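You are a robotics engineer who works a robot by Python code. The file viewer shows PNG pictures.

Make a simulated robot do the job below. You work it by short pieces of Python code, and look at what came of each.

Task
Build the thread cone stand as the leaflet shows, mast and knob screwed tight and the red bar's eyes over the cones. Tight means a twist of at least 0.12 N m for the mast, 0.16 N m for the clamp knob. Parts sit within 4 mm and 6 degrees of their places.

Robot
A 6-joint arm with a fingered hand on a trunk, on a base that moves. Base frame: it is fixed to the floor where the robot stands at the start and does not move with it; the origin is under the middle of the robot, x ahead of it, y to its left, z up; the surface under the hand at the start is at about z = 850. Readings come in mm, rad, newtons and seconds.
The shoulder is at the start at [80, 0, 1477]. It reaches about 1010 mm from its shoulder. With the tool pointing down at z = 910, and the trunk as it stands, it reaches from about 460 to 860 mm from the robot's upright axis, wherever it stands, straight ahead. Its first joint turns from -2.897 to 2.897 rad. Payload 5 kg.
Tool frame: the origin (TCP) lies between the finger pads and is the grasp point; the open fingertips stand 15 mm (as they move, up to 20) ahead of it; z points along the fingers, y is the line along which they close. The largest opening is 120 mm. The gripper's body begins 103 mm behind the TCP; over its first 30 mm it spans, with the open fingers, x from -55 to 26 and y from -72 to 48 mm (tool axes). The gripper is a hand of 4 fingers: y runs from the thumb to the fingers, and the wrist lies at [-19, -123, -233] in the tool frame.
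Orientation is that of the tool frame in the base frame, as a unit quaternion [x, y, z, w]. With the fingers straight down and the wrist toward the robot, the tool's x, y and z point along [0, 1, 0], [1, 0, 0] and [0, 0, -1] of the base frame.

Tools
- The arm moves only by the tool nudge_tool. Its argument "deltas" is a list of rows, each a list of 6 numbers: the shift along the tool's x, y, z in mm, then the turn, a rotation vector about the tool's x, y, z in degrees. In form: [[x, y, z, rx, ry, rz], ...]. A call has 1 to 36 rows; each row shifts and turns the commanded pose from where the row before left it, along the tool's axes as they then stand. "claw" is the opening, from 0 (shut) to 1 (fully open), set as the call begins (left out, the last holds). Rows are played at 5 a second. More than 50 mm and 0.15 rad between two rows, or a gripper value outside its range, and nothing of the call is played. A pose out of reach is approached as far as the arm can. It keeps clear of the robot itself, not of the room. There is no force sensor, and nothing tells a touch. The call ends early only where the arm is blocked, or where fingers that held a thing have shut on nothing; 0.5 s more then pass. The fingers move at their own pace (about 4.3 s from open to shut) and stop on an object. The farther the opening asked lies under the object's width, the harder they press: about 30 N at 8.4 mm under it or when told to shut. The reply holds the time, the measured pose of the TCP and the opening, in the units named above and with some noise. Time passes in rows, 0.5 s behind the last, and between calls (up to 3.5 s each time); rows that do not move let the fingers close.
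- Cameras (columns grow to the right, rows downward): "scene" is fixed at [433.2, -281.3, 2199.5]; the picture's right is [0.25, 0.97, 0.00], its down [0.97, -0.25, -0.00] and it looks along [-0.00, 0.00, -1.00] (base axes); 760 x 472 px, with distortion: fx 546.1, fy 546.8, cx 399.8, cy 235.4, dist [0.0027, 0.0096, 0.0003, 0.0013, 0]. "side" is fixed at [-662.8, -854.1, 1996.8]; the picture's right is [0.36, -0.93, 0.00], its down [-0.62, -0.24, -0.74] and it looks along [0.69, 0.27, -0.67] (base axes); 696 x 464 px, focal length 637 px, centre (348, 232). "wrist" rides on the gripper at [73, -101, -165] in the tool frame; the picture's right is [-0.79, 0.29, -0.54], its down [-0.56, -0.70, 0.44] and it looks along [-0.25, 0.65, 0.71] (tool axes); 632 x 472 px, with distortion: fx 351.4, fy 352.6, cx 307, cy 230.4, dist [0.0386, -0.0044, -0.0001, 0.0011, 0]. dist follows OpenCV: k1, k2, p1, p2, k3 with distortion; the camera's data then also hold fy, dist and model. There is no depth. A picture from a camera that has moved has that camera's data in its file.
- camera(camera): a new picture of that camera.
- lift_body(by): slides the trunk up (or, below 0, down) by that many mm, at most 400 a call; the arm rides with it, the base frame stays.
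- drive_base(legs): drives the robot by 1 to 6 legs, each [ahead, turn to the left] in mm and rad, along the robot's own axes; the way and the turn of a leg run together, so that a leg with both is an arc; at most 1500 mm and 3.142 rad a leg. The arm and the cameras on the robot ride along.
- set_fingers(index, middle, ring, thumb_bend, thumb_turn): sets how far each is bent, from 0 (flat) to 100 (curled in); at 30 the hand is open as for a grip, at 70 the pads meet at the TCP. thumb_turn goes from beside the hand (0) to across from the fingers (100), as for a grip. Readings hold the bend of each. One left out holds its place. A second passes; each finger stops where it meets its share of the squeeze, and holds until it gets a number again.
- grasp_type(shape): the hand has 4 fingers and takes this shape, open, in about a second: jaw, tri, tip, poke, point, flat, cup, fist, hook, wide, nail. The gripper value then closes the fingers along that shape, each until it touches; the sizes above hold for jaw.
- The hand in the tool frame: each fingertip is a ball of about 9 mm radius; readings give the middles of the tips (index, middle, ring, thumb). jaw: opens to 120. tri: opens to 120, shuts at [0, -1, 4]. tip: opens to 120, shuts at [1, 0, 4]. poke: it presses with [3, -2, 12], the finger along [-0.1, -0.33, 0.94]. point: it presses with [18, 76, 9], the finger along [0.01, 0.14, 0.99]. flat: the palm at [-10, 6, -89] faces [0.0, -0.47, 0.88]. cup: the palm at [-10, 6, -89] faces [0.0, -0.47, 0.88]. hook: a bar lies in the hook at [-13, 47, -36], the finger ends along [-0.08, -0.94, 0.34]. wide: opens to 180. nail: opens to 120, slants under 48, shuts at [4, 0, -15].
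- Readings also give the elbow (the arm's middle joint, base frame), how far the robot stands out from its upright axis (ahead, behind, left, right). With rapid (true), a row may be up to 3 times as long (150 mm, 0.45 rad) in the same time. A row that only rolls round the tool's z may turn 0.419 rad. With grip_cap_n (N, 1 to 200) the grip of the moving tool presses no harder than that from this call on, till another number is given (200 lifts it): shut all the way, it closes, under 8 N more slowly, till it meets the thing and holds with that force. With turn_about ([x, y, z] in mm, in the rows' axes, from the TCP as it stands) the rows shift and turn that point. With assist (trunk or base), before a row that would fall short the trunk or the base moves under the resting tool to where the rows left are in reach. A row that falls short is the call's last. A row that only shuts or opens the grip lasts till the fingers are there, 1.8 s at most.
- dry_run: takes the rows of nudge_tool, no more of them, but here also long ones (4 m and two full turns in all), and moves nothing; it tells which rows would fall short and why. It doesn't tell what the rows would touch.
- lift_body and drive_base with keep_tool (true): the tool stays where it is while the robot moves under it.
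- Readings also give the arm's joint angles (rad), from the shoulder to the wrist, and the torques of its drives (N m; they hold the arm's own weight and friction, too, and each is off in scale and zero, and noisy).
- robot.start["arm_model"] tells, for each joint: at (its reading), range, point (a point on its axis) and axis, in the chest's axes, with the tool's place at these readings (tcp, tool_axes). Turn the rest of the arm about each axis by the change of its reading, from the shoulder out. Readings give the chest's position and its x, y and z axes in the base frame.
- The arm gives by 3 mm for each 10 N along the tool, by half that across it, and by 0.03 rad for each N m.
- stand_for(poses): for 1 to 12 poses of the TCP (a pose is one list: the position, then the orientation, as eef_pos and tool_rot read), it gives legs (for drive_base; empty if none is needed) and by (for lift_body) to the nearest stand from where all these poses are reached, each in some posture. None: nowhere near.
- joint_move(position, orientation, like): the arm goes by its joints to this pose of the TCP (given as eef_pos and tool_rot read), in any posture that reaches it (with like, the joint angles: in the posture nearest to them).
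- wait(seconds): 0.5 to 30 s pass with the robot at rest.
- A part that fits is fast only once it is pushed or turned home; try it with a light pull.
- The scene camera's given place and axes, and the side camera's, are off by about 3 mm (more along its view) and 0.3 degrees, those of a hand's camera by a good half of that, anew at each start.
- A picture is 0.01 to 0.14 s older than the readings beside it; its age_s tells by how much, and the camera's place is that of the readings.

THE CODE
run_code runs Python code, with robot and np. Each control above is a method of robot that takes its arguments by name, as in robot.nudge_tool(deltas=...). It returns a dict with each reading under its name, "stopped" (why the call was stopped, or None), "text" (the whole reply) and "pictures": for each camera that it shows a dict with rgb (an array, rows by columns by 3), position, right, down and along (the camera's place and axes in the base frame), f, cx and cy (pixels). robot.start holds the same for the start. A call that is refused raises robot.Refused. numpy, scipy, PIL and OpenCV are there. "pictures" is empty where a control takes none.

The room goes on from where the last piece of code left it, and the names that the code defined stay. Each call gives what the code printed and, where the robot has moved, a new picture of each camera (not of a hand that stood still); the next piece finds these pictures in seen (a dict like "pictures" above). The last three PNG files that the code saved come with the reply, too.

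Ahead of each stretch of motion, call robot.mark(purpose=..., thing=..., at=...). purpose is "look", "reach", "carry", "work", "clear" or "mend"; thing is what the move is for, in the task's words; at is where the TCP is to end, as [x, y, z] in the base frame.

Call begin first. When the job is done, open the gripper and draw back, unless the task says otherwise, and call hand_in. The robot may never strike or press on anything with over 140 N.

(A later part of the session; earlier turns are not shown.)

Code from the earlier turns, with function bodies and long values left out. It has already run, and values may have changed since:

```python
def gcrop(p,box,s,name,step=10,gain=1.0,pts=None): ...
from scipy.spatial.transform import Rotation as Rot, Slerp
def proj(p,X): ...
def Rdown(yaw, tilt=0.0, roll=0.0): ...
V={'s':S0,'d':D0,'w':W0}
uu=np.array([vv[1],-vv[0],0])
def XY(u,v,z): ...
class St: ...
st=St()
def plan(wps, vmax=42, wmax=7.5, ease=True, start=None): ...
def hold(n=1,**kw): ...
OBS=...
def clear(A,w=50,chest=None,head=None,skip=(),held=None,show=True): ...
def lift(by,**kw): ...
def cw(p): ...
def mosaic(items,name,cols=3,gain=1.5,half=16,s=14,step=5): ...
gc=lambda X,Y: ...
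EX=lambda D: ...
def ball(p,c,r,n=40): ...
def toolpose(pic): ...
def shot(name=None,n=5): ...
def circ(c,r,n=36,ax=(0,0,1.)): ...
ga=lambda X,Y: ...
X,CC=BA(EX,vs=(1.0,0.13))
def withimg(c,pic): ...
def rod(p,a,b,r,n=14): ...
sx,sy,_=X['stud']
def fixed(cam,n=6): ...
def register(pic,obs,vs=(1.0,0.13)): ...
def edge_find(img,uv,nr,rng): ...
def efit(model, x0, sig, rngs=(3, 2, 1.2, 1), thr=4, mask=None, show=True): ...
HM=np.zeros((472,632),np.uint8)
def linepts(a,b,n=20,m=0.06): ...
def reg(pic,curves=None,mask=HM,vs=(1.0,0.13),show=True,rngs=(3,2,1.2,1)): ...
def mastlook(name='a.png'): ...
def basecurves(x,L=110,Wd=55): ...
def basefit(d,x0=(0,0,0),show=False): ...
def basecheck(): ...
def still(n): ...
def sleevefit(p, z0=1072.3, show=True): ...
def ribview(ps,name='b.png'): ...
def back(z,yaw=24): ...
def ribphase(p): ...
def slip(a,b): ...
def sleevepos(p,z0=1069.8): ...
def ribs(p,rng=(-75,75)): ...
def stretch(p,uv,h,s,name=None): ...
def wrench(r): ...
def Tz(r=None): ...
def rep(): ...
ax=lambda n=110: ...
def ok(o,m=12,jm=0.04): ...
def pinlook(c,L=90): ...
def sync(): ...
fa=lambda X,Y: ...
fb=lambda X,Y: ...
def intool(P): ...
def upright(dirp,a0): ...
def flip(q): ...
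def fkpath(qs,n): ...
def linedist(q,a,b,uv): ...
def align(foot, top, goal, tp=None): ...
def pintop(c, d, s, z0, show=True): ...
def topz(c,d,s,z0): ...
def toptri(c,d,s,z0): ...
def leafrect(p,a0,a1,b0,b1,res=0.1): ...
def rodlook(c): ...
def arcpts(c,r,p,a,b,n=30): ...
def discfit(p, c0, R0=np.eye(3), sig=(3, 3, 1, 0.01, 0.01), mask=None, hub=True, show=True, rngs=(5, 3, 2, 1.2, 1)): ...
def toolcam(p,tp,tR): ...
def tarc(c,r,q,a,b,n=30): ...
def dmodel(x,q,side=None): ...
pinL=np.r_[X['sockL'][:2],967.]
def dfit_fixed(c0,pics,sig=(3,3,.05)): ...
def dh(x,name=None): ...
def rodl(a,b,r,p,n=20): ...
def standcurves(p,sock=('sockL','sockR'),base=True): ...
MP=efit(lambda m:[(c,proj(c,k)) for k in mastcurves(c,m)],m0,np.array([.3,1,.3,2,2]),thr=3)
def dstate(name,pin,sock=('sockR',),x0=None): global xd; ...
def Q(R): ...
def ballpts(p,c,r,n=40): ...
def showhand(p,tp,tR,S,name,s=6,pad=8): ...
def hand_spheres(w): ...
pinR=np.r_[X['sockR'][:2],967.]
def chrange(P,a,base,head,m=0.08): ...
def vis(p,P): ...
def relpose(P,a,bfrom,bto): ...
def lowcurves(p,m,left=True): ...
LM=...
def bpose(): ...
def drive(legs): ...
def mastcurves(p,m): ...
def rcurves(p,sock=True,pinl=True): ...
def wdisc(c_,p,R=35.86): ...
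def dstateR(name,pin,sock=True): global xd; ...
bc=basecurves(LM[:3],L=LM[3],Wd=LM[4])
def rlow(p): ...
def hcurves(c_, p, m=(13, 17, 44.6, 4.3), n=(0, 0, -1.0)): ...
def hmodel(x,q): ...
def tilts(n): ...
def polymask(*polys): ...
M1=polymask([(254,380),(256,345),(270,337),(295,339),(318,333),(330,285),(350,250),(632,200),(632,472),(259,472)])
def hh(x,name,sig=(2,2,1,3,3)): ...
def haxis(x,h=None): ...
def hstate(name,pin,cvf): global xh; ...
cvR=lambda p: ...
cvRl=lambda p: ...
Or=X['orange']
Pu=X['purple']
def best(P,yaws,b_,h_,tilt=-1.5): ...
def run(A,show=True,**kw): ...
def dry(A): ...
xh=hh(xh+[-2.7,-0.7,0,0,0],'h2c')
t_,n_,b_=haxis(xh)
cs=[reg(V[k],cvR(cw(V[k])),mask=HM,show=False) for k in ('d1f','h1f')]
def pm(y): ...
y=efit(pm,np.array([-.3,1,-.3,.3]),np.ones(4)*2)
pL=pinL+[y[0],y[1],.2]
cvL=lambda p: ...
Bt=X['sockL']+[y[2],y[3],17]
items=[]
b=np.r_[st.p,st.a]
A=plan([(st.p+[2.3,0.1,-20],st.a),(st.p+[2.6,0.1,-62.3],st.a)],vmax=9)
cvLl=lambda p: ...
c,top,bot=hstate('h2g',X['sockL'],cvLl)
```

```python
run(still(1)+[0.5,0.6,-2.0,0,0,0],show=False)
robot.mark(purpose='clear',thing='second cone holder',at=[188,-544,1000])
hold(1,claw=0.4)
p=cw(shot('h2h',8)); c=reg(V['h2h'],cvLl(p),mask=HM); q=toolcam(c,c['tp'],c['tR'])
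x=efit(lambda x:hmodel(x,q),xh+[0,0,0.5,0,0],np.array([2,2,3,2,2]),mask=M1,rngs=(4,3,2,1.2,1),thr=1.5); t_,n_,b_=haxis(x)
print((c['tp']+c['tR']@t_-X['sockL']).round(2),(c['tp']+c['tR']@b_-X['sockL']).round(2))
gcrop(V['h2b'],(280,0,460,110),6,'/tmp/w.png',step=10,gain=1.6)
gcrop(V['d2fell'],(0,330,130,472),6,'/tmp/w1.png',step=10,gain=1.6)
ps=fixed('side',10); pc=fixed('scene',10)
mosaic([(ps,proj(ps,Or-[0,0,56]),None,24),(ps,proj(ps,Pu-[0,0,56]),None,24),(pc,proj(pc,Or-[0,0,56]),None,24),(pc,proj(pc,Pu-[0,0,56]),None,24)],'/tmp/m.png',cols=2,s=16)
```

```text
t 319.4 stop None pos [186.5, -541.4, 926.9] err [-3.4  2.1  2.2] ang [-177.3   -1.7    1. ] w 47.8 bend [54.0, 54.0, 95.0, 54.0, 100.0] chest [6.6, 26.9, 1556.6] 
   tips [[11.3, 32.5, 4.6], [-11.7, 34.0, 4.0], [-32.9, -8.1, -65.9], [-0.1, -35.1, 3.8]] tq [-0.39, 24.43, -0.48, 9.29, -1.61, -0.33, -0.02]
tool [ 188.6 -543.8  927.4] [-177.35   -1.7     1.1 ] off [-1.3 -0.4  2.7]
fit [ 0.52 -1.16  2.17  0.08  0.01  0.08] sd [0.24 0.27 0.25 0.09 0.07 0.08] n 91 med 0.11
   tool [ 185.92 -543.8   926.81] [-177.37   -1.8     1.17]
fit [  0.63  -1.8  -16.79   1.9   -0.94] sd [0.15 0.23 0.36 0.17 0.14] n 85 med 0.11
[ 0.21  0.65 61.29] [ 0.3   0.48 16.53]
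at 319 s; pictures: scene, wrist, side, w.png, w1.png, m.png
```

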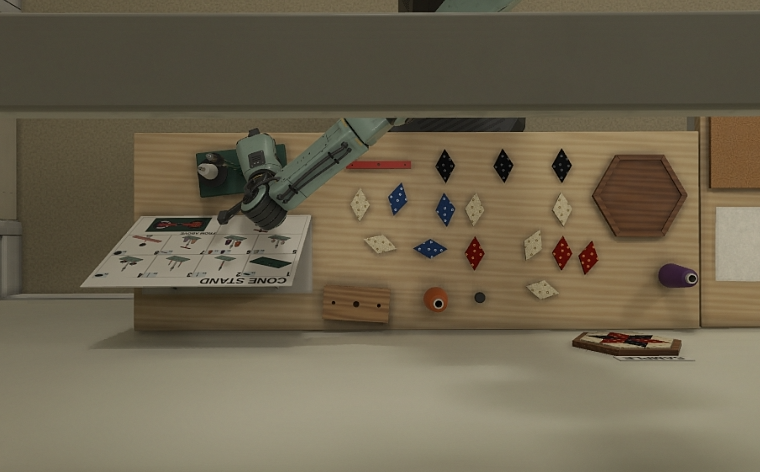

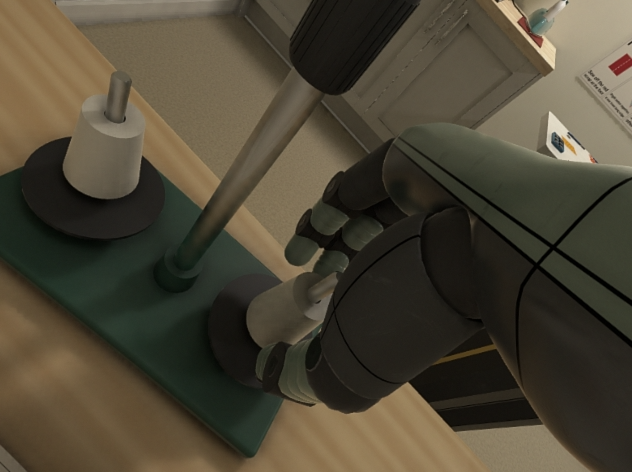

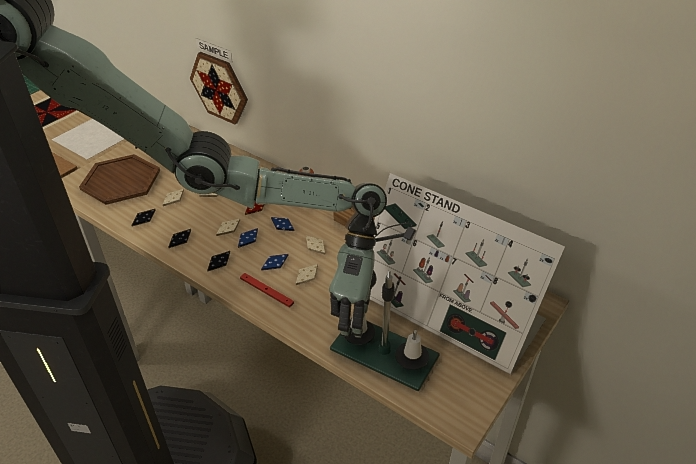

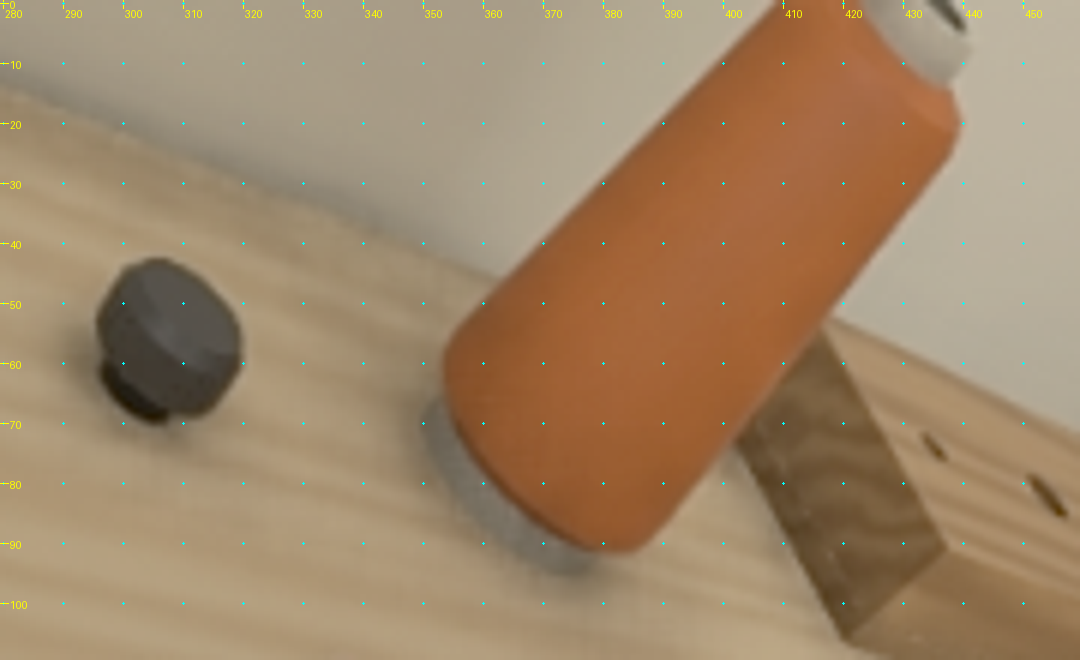

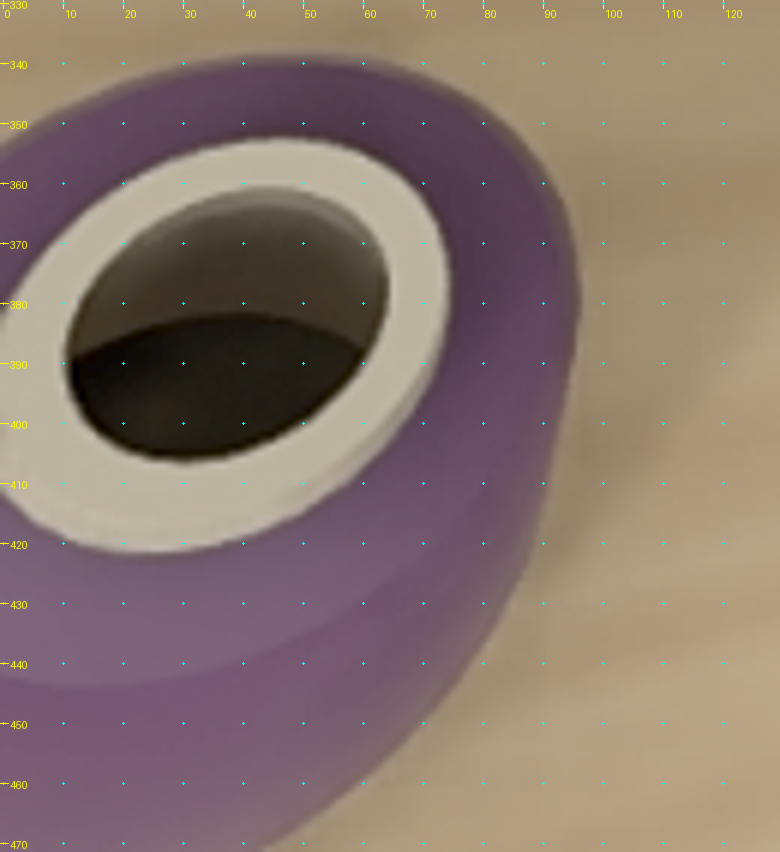

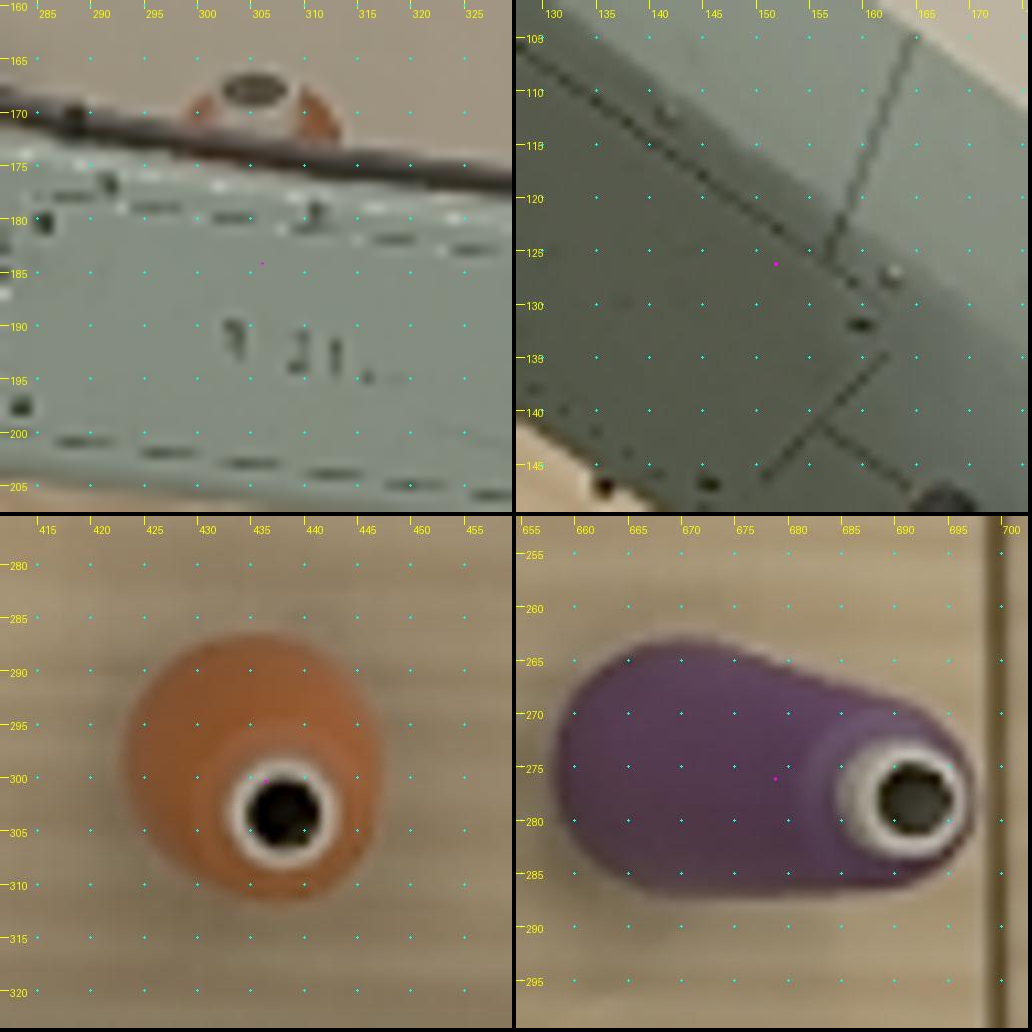

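```python
def ccurves(c_,p,m,n=(0,0,-1.)):
    # m: r_out, r_in, h1,r1, h2,r2, h3,r3
    n=np.array(n,float); w=p['position']-c_; hc=w@n; w=w-n*hc; D=np.linalg.norm(w); w/=D; s=np.cross(n,w)
    def arc(h,r,a,b,k): t=np.radians(np.linspace(a,b,k))[:,None]; return c_+h*n+r*(np.cos(t)*w+np.sin(t)*s)
    rc=m[3]+(m[5]-m[3])/(m[4]-m[2])*(hc-m[2]); ta=np.degrees(np.arccos(np.clip(rc/D,-1,1)))
    return [arc(0,m[1],0,345,24),arc(0,m[0],95,265,24),arc(m[4],m[5],-ta+8,ta-8,36)]+[linepts(arc(m[2],m[3],sg*ta,sg*ta,1)[0],arc(m[4],m[5],sg*ta,sg*ta,1)[0],24) for sg in (1,-1)]+[arc(m[2],m[3],ta+3,ta+35,8),arc(m[2],m[3],-ta-3,-ta-35,8),arc(m[6],m[7],-35,35,12)]
pa,pb,pd_=cw(V['h2b']),cw(V['d2fell']),cw(V['d2held'])
def cm(y):
    m=y[:8]; out=[]
    for pp,C,d,sel in ((pa,Or,y[8:11],(2,3,4,5,6,7)),(pb,Pu,y[11:14],(0,1,2,3,4,5,6)),(pc,Pu,np.r_[y[14:16],0],(0,1,2,3,4,5,6)),(pc,Or,np.r_[y[16:18],0],(0,1,2))):
        cv=ccurves(C+d,pp,m); out+=[(pp,proj(pp,cv[i])) for i in sel]
    return out
y=efit(cm,np.r_[11.7,8.3,12,19,101,29.5,112,24,np.zeros(10)],np.r_[1,1,2,1,3,1,.5,2,np.full(10,1.5)],rngs=(6,4,3,2,1.2,1),thr=2.5)
CM=y[:8].copy(); Or2=Or+np.r_[y[16:18],0]; Pu2=Pu+np.r_[y[14:16],0]
gcrop(pa,(330,0,460,110),6,'/tmp/w.png',step=10,gain=1.6,pts=np.vstack([m[1] for m in cm(y) if m[0] is pa]))
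gcrop(pb,(0,330,130,472),6,'/tmp/w1.png',step=10,gain=1.6,pts=np.vstack([m[1] for m in cm(y) if m[0] is pb]))
b_=st.chest; h_=st.head
for ti in (-1.5,-6):
    print('Or',best(Or-[0,0,24],(-100,-120,-140),b_,h_,ti),'OL',best(np.r_[pinL[:2],1062],(-165,-175,-185),b_,h_,ti),best(np.r_[pinL[:2],975],(-165,-175,-185),b_,h_,ti))
    print('Pu',best(Pu-[0,0,24],(-30,0),b_,h_,ti),'PR',best(np.r_[pinR[:2],1062],(-32,-24,-14),b_,h_,ti),best(np.r_[pinR[:2],975],(-32,-24,-14),b_,h_,ti))
for yw in (-165,-172,-180): clear([np.r_[pinL[:2],z,yw,-1.5,0] for z in (1062,1030,1000,975)],58,skip=('pin1',))
for yw in (-32,-24,-14): clear([np.r_[pinR[:2],z,yw,-1.5,0] for z in (1062,1030,1000,975)],58,skip=('pin2','holdR'))
for yw in (-100,-110,-120,-135): clear([np.r_[Or-[0,0,24],yw,-1.5,0]],58,skip=('orange',))
```

```text
fit [ 11.08   7.99  14.32  20.77 100.51  30.06 110.4   13.19  -0.37   1.11   0.69  -0.06   1.26   2.25   0.92   0.71   0.89  -0.24] sd [0.06 0.04 0.56 0.1  0.49 0.08 0.45 1.27 0.39 0.97 0.53 0.11 0.07 0.68 0.12 0.17 0.17 0.15] n 422 med 0.14
Or [(-100, (1360, 1560)), (-120, (1440, 1560)), (-140, (1490, 1560))] OL [(-165, (1530, 1560)), (-175, (1560, 1560)), (-185, None)] [(-165, (1440, 1560)), (-175, (1480, 1560)), (-185, (1500, 1560))]
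Pu [(-30, (1200, 1560)), (0, (1200, 1560))] PR [(-32, (1200, 1560)), (-24, (1200, 1560)), (-14, (1200, 1530))] [(-32, (1200, 1540)), (-24, (1200, 1500)), (-14, (1200, 1440))]
Or [(-100, (1340, 1560)), (-120, (1440, 1560)), (-140, (1490, 1540))] OL [(-165, (1520, 1560)), (-175, (1560, 1560)), (-185, None)] [(-165, (1430, 1560)), (-175, (1470, 1560)), (-185, (1500, 1560))]
Pu [(-30, (1200, 1560)), (0, (1200, 1560))] PR [(-32, (1200, 1560)), (-24, (1200, 1560)), (-14, (1200, 1530))] [(-32, (1200, 1540)), (-24, (1200, 1500)), (-14, (1200, 1440))]
4 rows {'jm': (0.13, 0, 4), 'mast': (23.34, 3, 12), 'sleeve': (18.55, 3, 22), 'stud': (27.34, 2, 12)}
4 rows {'jm': (0.08, 0, 4), 'mast': (25.42, 3, 12), 'sleeve': (21.03, 3, 12), 'stud': (29.42, 2, 12)}
4 rows {'jm': (0.02, 0, 4), 'mast': (27.87, 3, 12), 'sleeve': (23.44, 3, 12), 'stud': (31.87, 2, 12)}
4 rows {'jm': (-9.0, 3, 0), 'mast': (30.12, 3, 14), 'sleeve': (29.33, 3, 14), 'stud': (32.85, 3, 15)}
4 rows {'jm': (-9.0, 2, 0), 'mast': (34.28, 3, 15), 'sleeve': (30.63, 3, 12), 'stud': (36.6, 3, 15)}
4 rows {'jm': (-9.0, 0, 0), 'mast': (32.14, 3, 12), 'sleeve': (27.65, 3, 12), 'stud': (36.14, 2, 12)}
1 rows {'jm': (0.48, 0, 4), 'wall': (-7.67, 0, 18)}
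1 rows {'jm': (0.41, 0, 4), 'wall': (-27.53, 0, 18)}
1 rows {'jm': (0.34, 0, 4), 'wall': (-44.74, 0, 18)}
1 rows {'jm': (0.3, 0, 4), 'wall': (-64.49, 0, 18)}
at 319 s; pictures: w.png, w1.png
```

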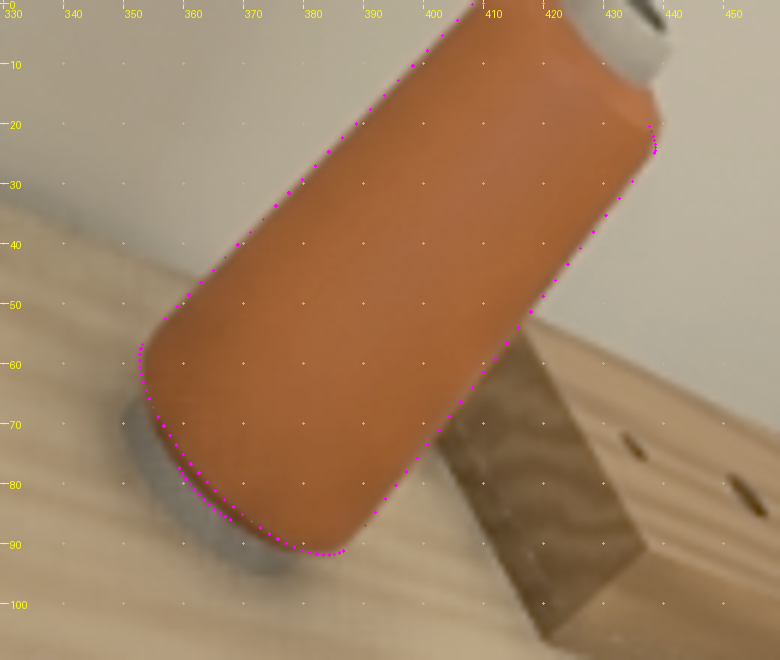

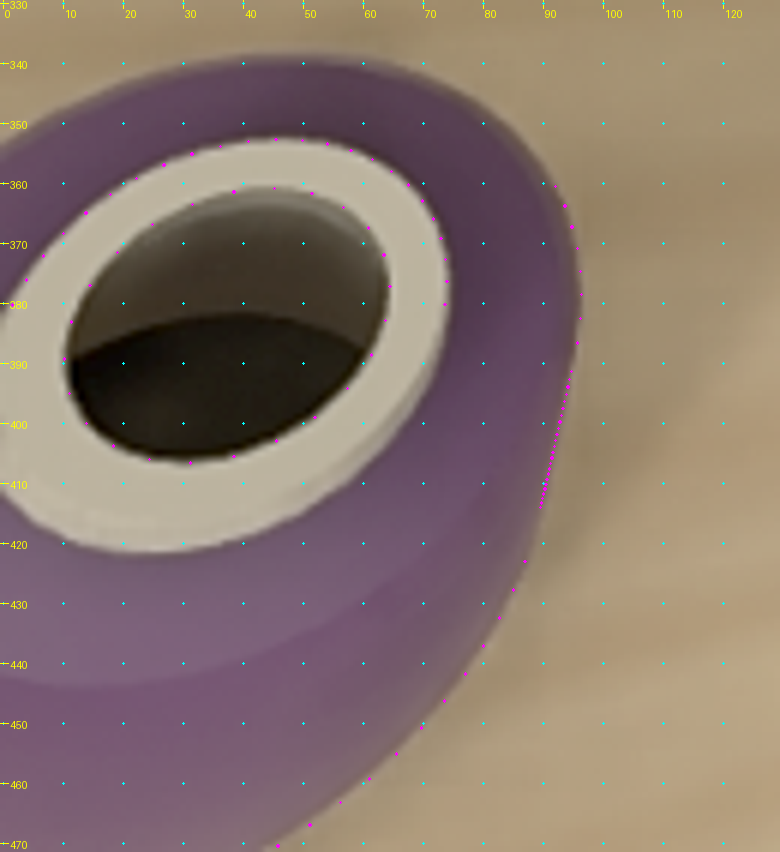

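```python
CM[6:]=[112,23.5]; CM[2:4]=[13,20.6]
OBS['holdL']=(X['sockL']+[0,0,30],X['sockL']+[0,0,48],17)
for yw in (-32,-38,-44):
    clear([np.r_[pinR[:2],z,yw,-1.5,0] for z in (1062,1030,1000,972)],58,skip=('pin2','holdR'))
aC=np.array([-80,-1.5,0.]); RC=Rdown(*aC)
gC=(Or+Or2)/2-[0,0,28]-RC@[0,-1,4]-[-1,0,1]
A=plan([(st.p+[0,0,62],st.a),(XY(345,-425,1005),(-160,-1.5,0)),(XY(440,-280,1010),(-122,-1.5,0)),(XY(570,-130,1000),(-92,-1.5,0)),(gC+[0,0,48],aC)],vmax=44,wmax=8)
o=clear(A,62); assert ok(o,8) and dry(A)
robot.mark(purpose='reach',thing='orange cone',at=gC.round(0).tolist())
run(A,claw=0.52)
p=cw(shot('c1a',8)); q=toolcam(p,st.tp,st.tR)
def cmodel(x,q):
    n=Rot.from_rotvec(np.radians([x[3],x[4],0])).apply([0,0,1.]); return [(q,proj(q,k)) for k in ccurves(x[:3],q,CM,n)[:7]]
xc=np.r_[intool((Or+Or2)/2),tilts(st.tR.T@[0,0,-1.])]; print(xc)
gcrop(p,(170,240,350,420),5,'/tmp/w.png',step=20,gain=1.5,pts=np.vstack([m[1] for m in cmodel(xc,q)]))
```

```text
4 rows {'jm': (-9.0, 3, 0), 'mast': (30.02, 3, 15), 'sleeve': (28.28, 3, 14), 'stud': (32.85, 3, 15)}
4 rows {'jm': (0.42, 3, 2), 'mast': (24.87, 3, 14), 'sleeve': (23.36, 3, 14), 'stud': (29.04, 3, 14)}
4 rows {'jm': (0.59, 3, 2), 'mast': (19.51, 3, 14), 'sleeve': (18.37, 3, 14), 'stud': (23.69, 3, 14)}
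17 rows {'jm': (0.18, 2, 4), 'wall': (29.89, 16, 7), 'orange': (19.63, 16, 3), 'mast': (29.82, 0, 12), 'sleeve': (24.32, 0, 12), 'pin1': (24.94, 2, 0), 'stud': (34.09, 1, 12), 'holdL': (15.27, 0, 0)}
every row is in reach
fingertips at the last pose, as now bent (base frame): [[622.0, -263.0, 982.0], [599.0, -267.0, 983.0], [571.0, -228.0, 1052.0], [599.0, -198.0, 982.0]]
t 323.5 stop None pos [603.5, -231.7, 985.1] err [-3.1 -0.2 -1. ] ang [-80.   -1.7  -0.4] w 59.6 bend [50.0, 49.0, 95.0, 50.0, 100.0] chest [6.5, 27.2, 1556.6] 
   tips [[10.9, 40.2, 4.8], [-12.5, 39.5, 4.9], [-32.9, -8.1, -65.9], [0.2, -41.2, 4.1]] tq [0.89, 18.85, -0.93, 10.92, -1.39, 0.9, -0.07]
tool [ 604.  -232.4  986.6] [-80.03  -1.58  -0.16] off [-2.5 -0.9  0.6]
[ 1.741 -2.182 23.558  1.581  0.16 ]
at 323 s; pictures: scene, wrist, side, w.png
```

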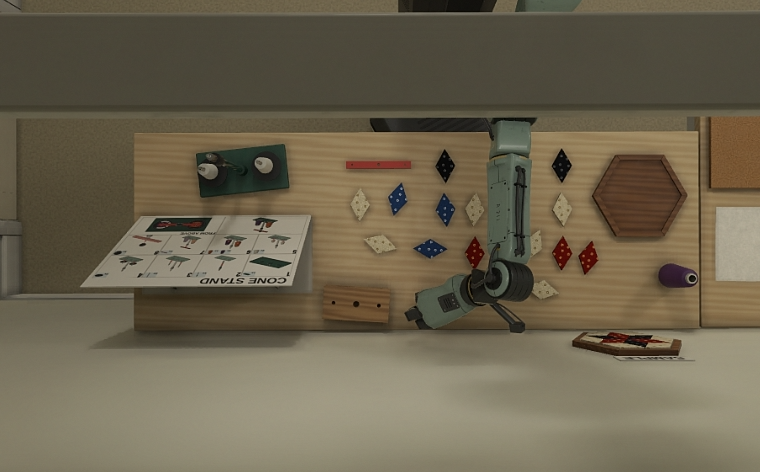

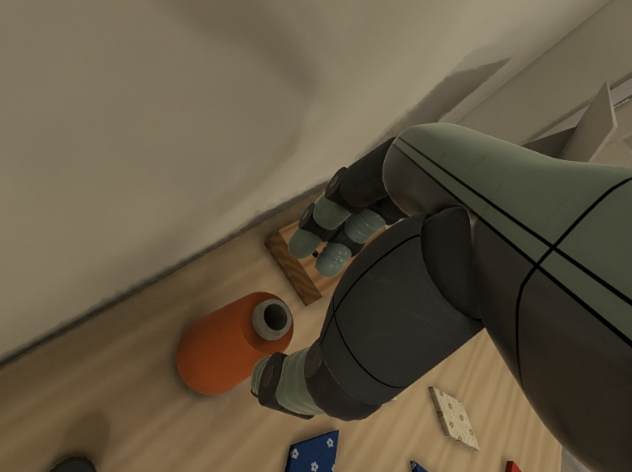

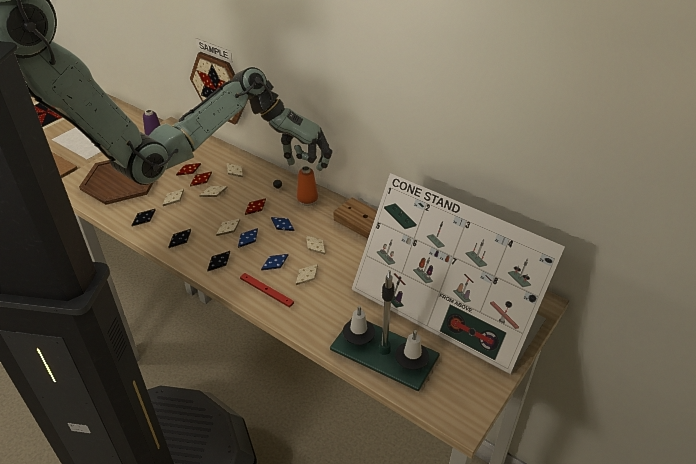

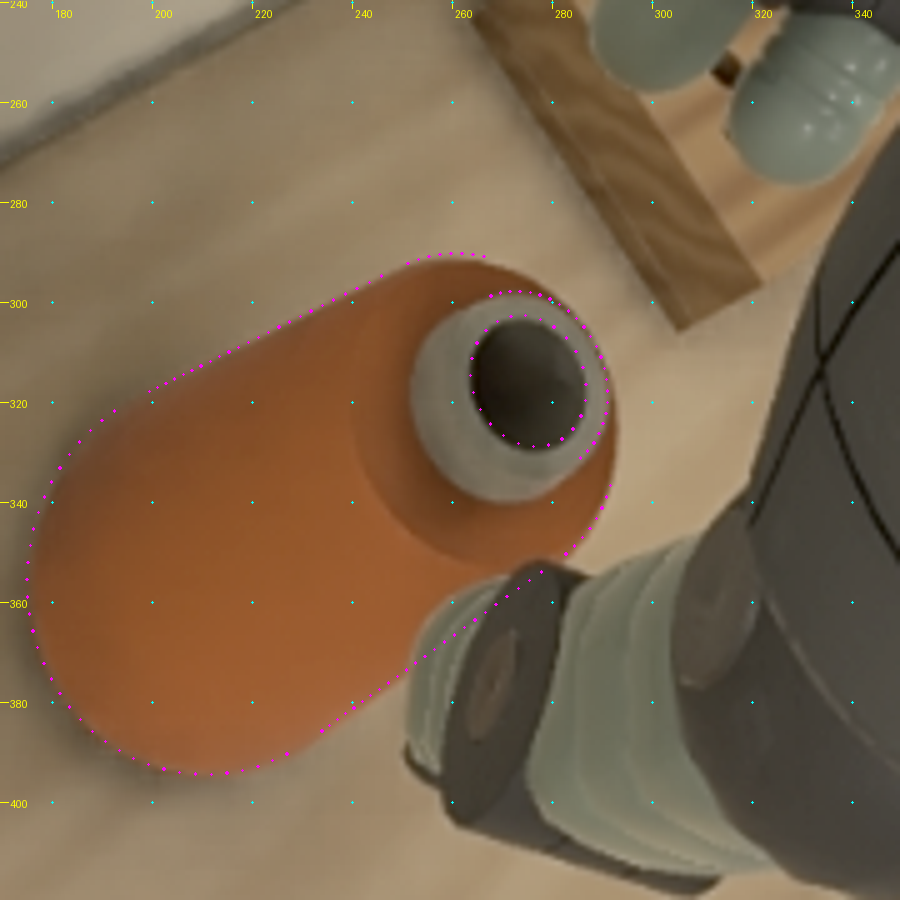

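```python
M3=polymask([(248,392),(249,365),(262,352),(280,348),(295,348),(318,333),(330,285),(350,250),(632,200),(632,472),(259,472)])
xc=efit(lambda x:cmodel(x,q),xc,np.array([3,3,1,.15,.15]),mask=M3,rngs=(3,2,1.2,1),thr=2)
Cw=st.tp+st.tR@xc[:3]; print(Cw)
gC=Cw-[0,0,29]-RC@[0,-1.5,4]-(st.tp-st.p)
A=plan([(gC+[0,0,30],aC),(gC,aC)],vmax=14); run(A)
p=cw(shot('c1b',8)); q=toolcam(p,st.tp,st.tR)
xc=efit(lambda x:cmodel(x,q),np.r_[intool(Cw),tilts(st.tR.T@[0,0,-1.])],np.array([3,3,1,.15,.15]),mask=M3,rngs=(4,3,2,1.2,1),thr=2)
t_,n_,b_=haxis(xc,112); ctr=t_+n_*(4-t_[2])/n_[2]; print(ctr); assert abs(ctr[0])<2 and abs(ctr[1]+1.5)<2.5
hold(1,claw=0,grip_cap_n=12)
p=cw(shot('c1c',8)); q=toolcam(p,st.tp,st.tR)
gcrop(p,(180,220,360,400),5,'/tmp/w.png',step=20,gain=1.5,pts=np.vstack([m[1] for m in cmodel(xc,q)]))
```

```text
fit [ 1.69 -2.82 23.21  1.24 -0.06] sd [0.13 0.2  0.35 0.08 0.07] n 130 med 0.19
[ 605.274 -230.011  963.356]
t 324.7 stop None pos [605.4, -230.2, 938.6] err [-2.7  0.3  0.8] ang [-80.   -1.7  -0.3] w 59.6 bend [50.0, 49.0, 95.0, 50.0, 100.0] chest [6.6, 27.2, 1556.6] 
   tips [[10.9, 40.2, 4.8], [-12.5, 39.5, 4.9], [-32.9, -8.1, -65.9], [0.2, -41.2, 4.1]] tq [-0.86, 19.09, -0.74, 10.82, -1.63, 0.74, -0.12]
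tool [ 606.5 -231.3  940.4] [-80.01  -1.67  -0.14] off [-1.6 -0.8  2.6]
fit [  0.02   0.22 -22.54   1.48   0.02] sd [0.15 0.27 0.36 0.11 0.08] n 92 med 0.21
[ 0.032 -0.463  4.   ]
t 326.8 stop None pos [605.5, -229.8, 938.7] err [-2.6  0.7  0.9] ang [-80.   -1.7  -0.3] w 34.3 bend [59.0, 60.0, 99.0, 57.0, 100.0] chest [6.5, 27.1, 1556.6] 
   tips [[10.8, 24.9, 5.0], [-11.8, 25.4, 4.7], [-32.8, -7.9, -72.0], [-0.6, -30.5, 4.1]] tq [-0.49, 19.4, -0.49, 11.24, -1.46, 0.67, 0.03]
tool [ 606.6 -230.9  940.4] [-80.02  -1.72  -0.11] off [-1.5 -0.5  2.6]
at 327 s; pictures: scene, wrist, side, w.png
```

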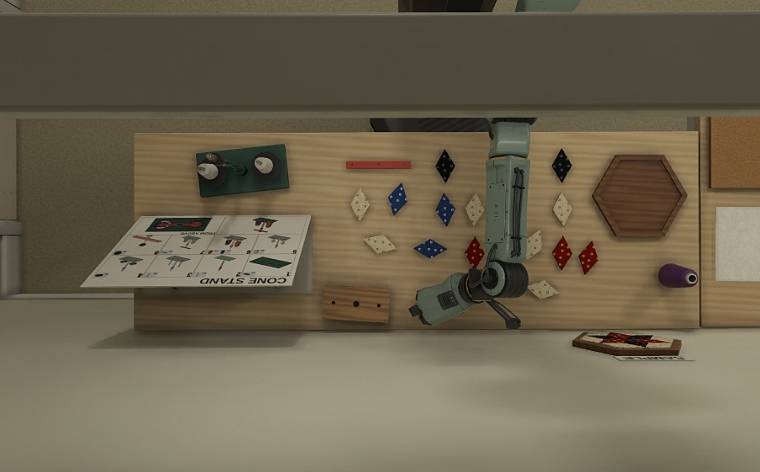

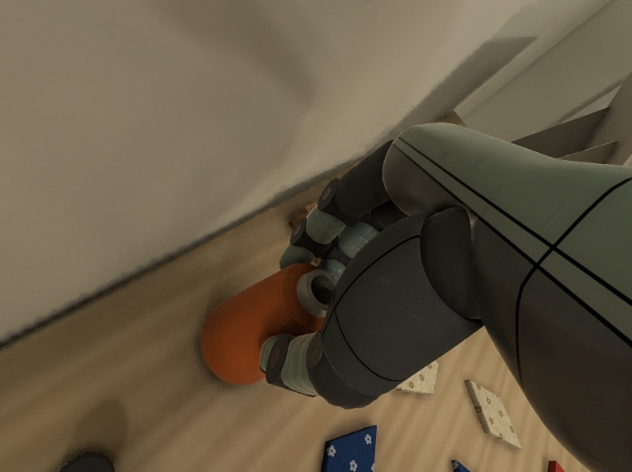

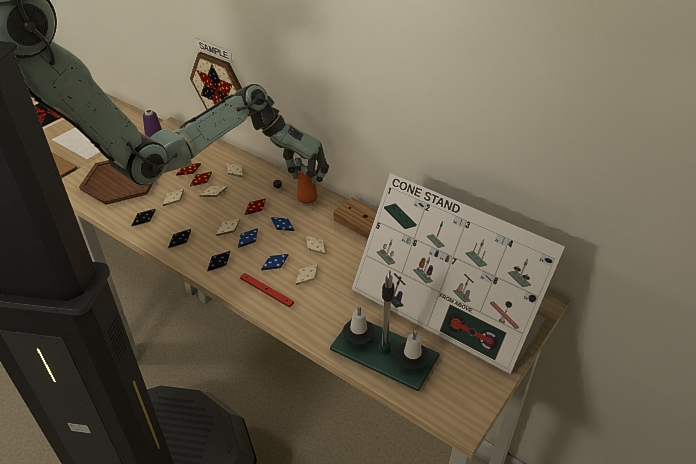

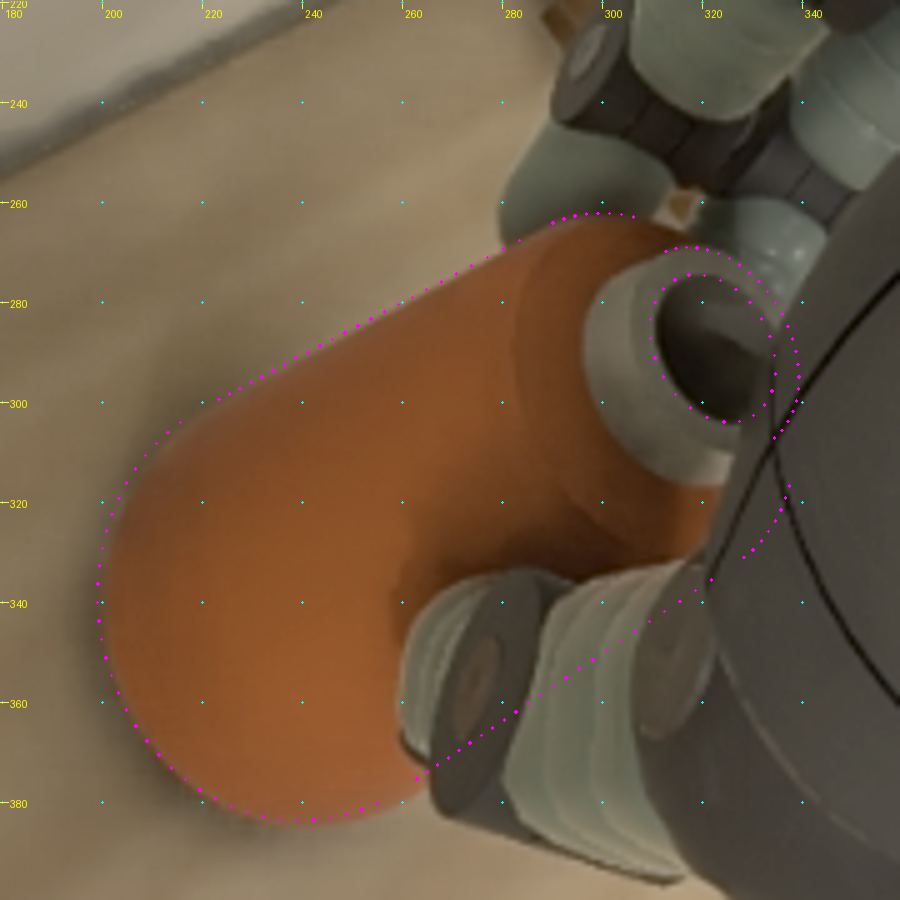

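```python
M4=polymask([(257,372),(257,345),(266,333),(282,330),(297,332),(318,328),(330,285),(350,250),(632,200),(632,472),(275,472),(262,380)])
def ch(x,name,mask=None):
    p=cw(V[name] if name in V else shot(name,8)); tp,tR=toolpose(V[name]); q=toolcam(p,tp,tR)
    x=efit(lambda x:cmodel(x,q),x,np.array([2,2,2,3,3.]),mask=M4 if mask is None else mask,rngs=(4,3,2,1.2,1),thr=2)
    gcrop(p,(180,220,360,400),5,'/tmp/w.png',step=20,gain=1.5,pts=np.vstack([m[1] for m in cmodel(x,q)])); return x
xc=ch(xc,'c1c')
robot.mark(purpose='carry',thing='orange cone',at=[188,-544.6,980])
run(plan([(st.p+[0,0,10]-1*uu,st.a),(st.p+[0,0,24]-12*uu,st.a)],vmax=11))
x1=ch(xc,'c1d')
t_,n_,b_=haxis(x1,112); heldC=np.array([np.r_[t_+n_*h,r] for h,r in ((30,23),(55,26),(84,30))]+[np.r_[t_+n_*108+[20*np.cos(a),20*np.sin(a),0],4] for a in np.arange(8)*np.pi/4])
del OBS['orange']
aP=upright(n_,(-167,-1.5,0)); goal=pinL+[0,0,8]-Rdown(*aP)@b_-[-3.5,0.3,2.5]
A=plan([(XY(560,-125,1000),(-94,-1.5,0)),(XY(440,-270,1045),(-122,-1.5,0)),(XY(350,-410,1064),(-152,-1.5,0)),(goal,aP)],vmax=38,wmax=7)
o=clear(A,36,held=heldC); dry(A)
```

```text
fit [  0.26  -0.65 -24.3    1.42  -0.5 ] sd [0.21 0.4  0.53 0.16 0.1 ] n 93 med 0.15
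t 328.1 stop None pos [594.4, -228.2, 962.5] err [-2.  -0.7  0.7] ang [-80.   -1.7  -0.3] w 33.5 bend [60.0, 60.0, 100.0, 57.0, 100.0] chest [6.8, 27.1, 1556.6] 
   tips [[10.4, 24.9, 5.3], [-11.6, 24.9, 4.9], [-33.0, -5.1, -78.3], [-0.6, -30.5, 4.1]] tq [-0.03, 19.25, -1.3, 10.19, -1.66, 0.81, -0.08]
tool [ 595.7 -227.6  962.4] [-80.01  -1.61  -0.14] off [-0.8 -0.2  0.6]
fit [  0.42  -0.85 -24.53   1.49  -0.2 ] sd [0.21 0.39 0.51 0.16 0.1 ] n 93 med 0.13
16 rows {'jm': (0.11, 13, 4), 'wall': (55.08, 0, 18), 'table': (28.42, 0, 25), 'mast': (28.42, 15, 25), 'sleeve': (27.3, 15, 0), 'pin1': (2.67, 15, 25), 'stud': (33.42, 15, 7), 'holdL': (23.33, 15, 25)}
every row is in reach
fingertips at the last pose, as now bent (base frame): [[167.0, -560.0, 1058.0], [162.0, -538.0, 1058.0], [187.0, -510.0, 1140.0], [217.0, -537.0, 1057.0]]
at 328 s; pictures: scene, wrist, side, w.png
```

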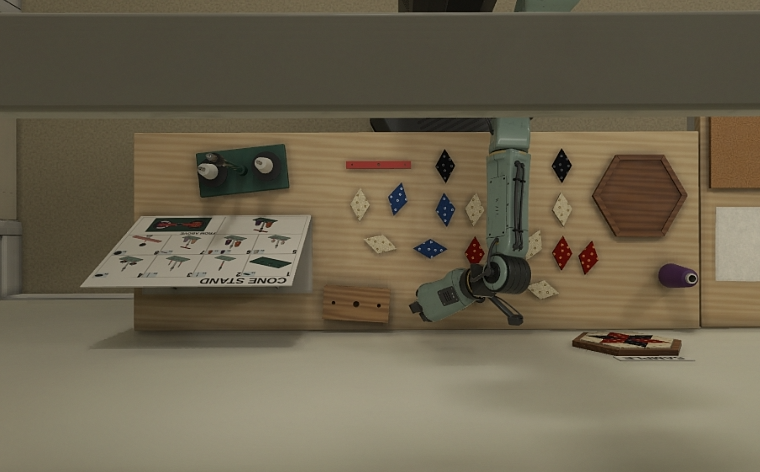

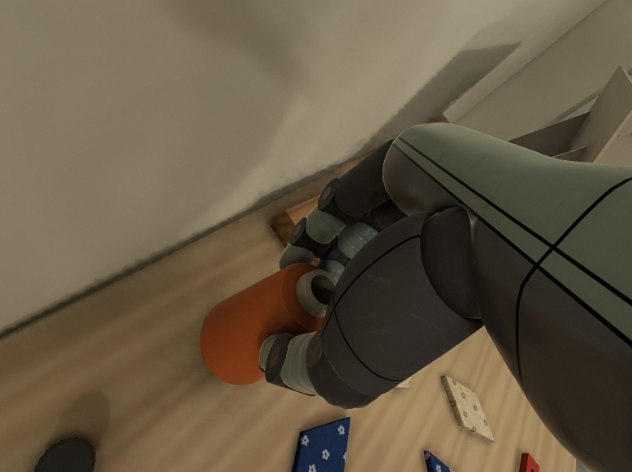

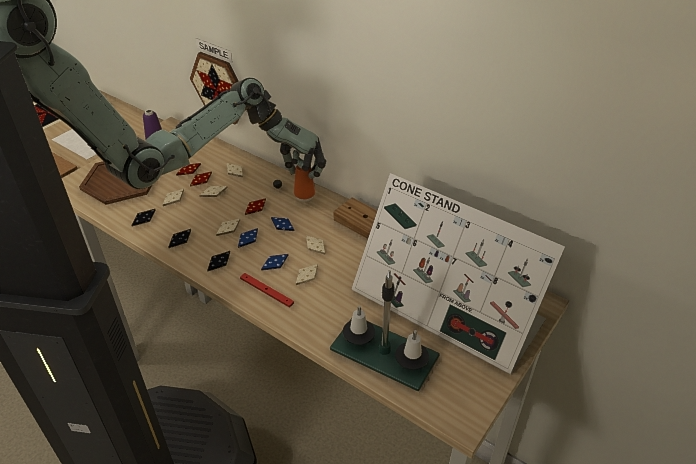

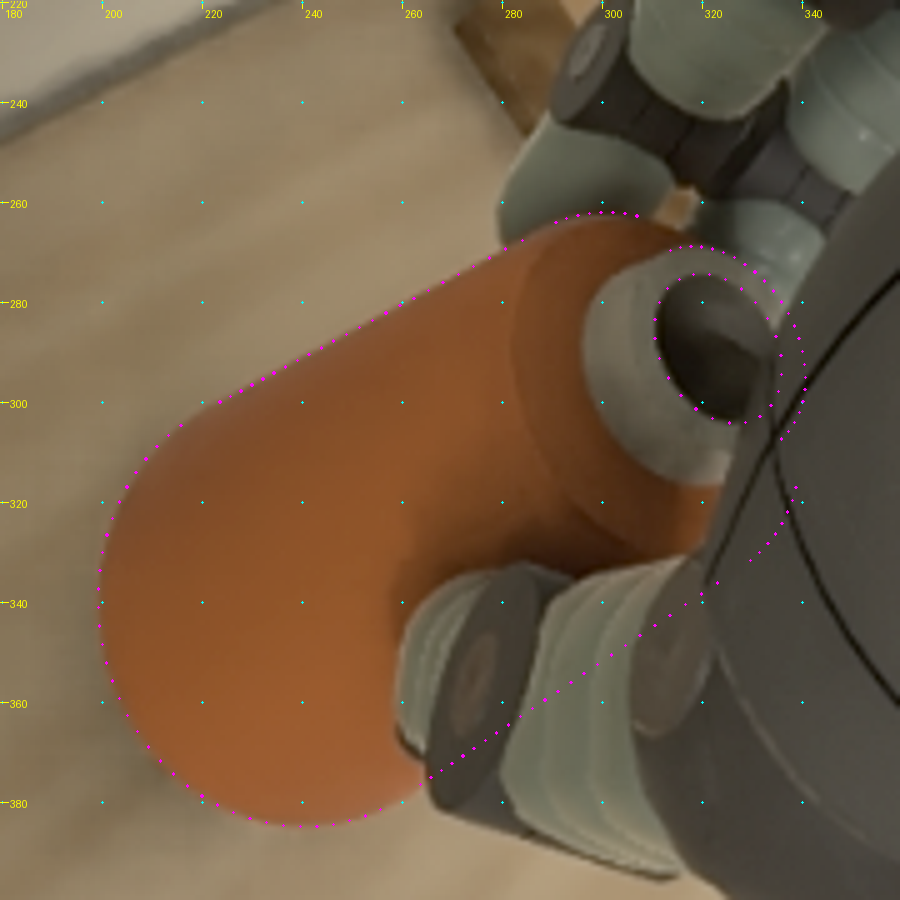

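```python
xc=x1
A=plan([(XY(560,-125,1000),(-94,-1.5,0)),(XY(440,-270,1047),(-122,-1.5,0)),(XY(350,-410,1068),(-152,-1.5,0)),(goal+[0.5,2,2],aP),(goal+[0,0,-24],aP)],vmax=38,wmax=7)
o=clear(A,36,held=heldC[3:]); print(A[-6:].round(1)); assert ok(o,3) and dry(A)
run(A)
def cstate(name,ref,cvf,mask=None):
    global xc
    xc=ch(xc,name,mask); c=reg(V[name],cvf(cw(V[name])),mask=HM); t_,n_,b_=haxis(xc,112)
    top=c['tp']+c['tR']@t_; bot=c['tp']+c['tR']@b_; print('top',(top-ref).round(2),'bot',(bot-ref).round(2))
    gcrop(c,(0,0,400,472),2.2,'/tmp/w1.png',step=50,gain=1.8,pts=np.vstack([proj(c,k) for k in cvf(c)])); return c,top,bot
c,top,bot=cstate('c1e',X['sockL'],cvL)
ps=fixed('side',8); n=(bot-top)/112
gcrop(ps,(330,260,400,350),10,'/tmp/s.png',gain=1.6,pts=np.vstack([proj(ps,k) for k in ccurves(top,ps,CM,n)]))
```

```text
17 rows {'jm': (0.1, 14, 4), 'wall': (54.96, 0, 18), 'table': (29.7, 0, 29), 'mast': (28.73, 16, 7), 'sleeve': (27.54, 15, 0), 'pin1': (8.55, 15, 25), 'stud': (30.03, 16, 22), 'holdL': (7.22, 16, 26)}
[[ 261.8 -457.4 1066.  -144.8   -1.5    0. ]
 [ 237.3 -483.1 1068.  -151.6   -1.5    0. ]
 [ 215.8 -508.8 1067.3 -158.4   -1.5    0.1]
 [ 196.  -534.7 1064.8 -165.2   -1.5    0.2]
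 [ 190.1 -544.7 1047.1 -167.    -1.5    0.2]
 [ 190.  -545.  1036.  -167.    -1.5    0.2]]
every row is in reach
fingertips at the last pose, as now bent (base frame): [[167.0, -560.0, 1034.0], [162.0, -539.0, 1033.0], [187.0, -510.0, 1115.0], [217.0, -537.0, 1033.0]]
t 332.0 stop None pos [187.6, -545.0, 1036.7] err [-2.4 -0.   0.7] ang [-167.4   -1.6    0.4] w 33.5 bend [60.0, 60.0, 100.0, 57.0, 100.0] chest [6.6, 27.1, 1556.6] 
   tips [[10.4, 24.9, 5.3], [-11.6, 24.9, 4.9], [-33.0, -5.1, -78.3], [-0.6, -30.5, 4.1]] tq [-1.0, 23.82, -0.54, 10.17, -1.81, 0.15, -0.09]
tool [ 188.2 -546.  1038.1] [-167.35   -1.59    0.26] off [-1.8 -1.1  2.1]
fit [  0.44  -0.83 -24.5    1.54  -0.07] sd [0.21 0.39 0.5  0.16 0.1 ] n 91 med 0.14
fit [0.94 0.31 0.62 0.09 0.03 0.1 ] sd [0.22 0.23 0.27 0.07 0.06 0.08] n 174 med 0.11
   tool [ 187.31 -545.26 1038.18] [-167.39   -1.7     0.33]
top [  0.86  -0.57 180.39] bot [ 0.66 -1.13 68.39]
at 332 s; pictures: scene, wrist, side, w.png, w1.png, s.png
```

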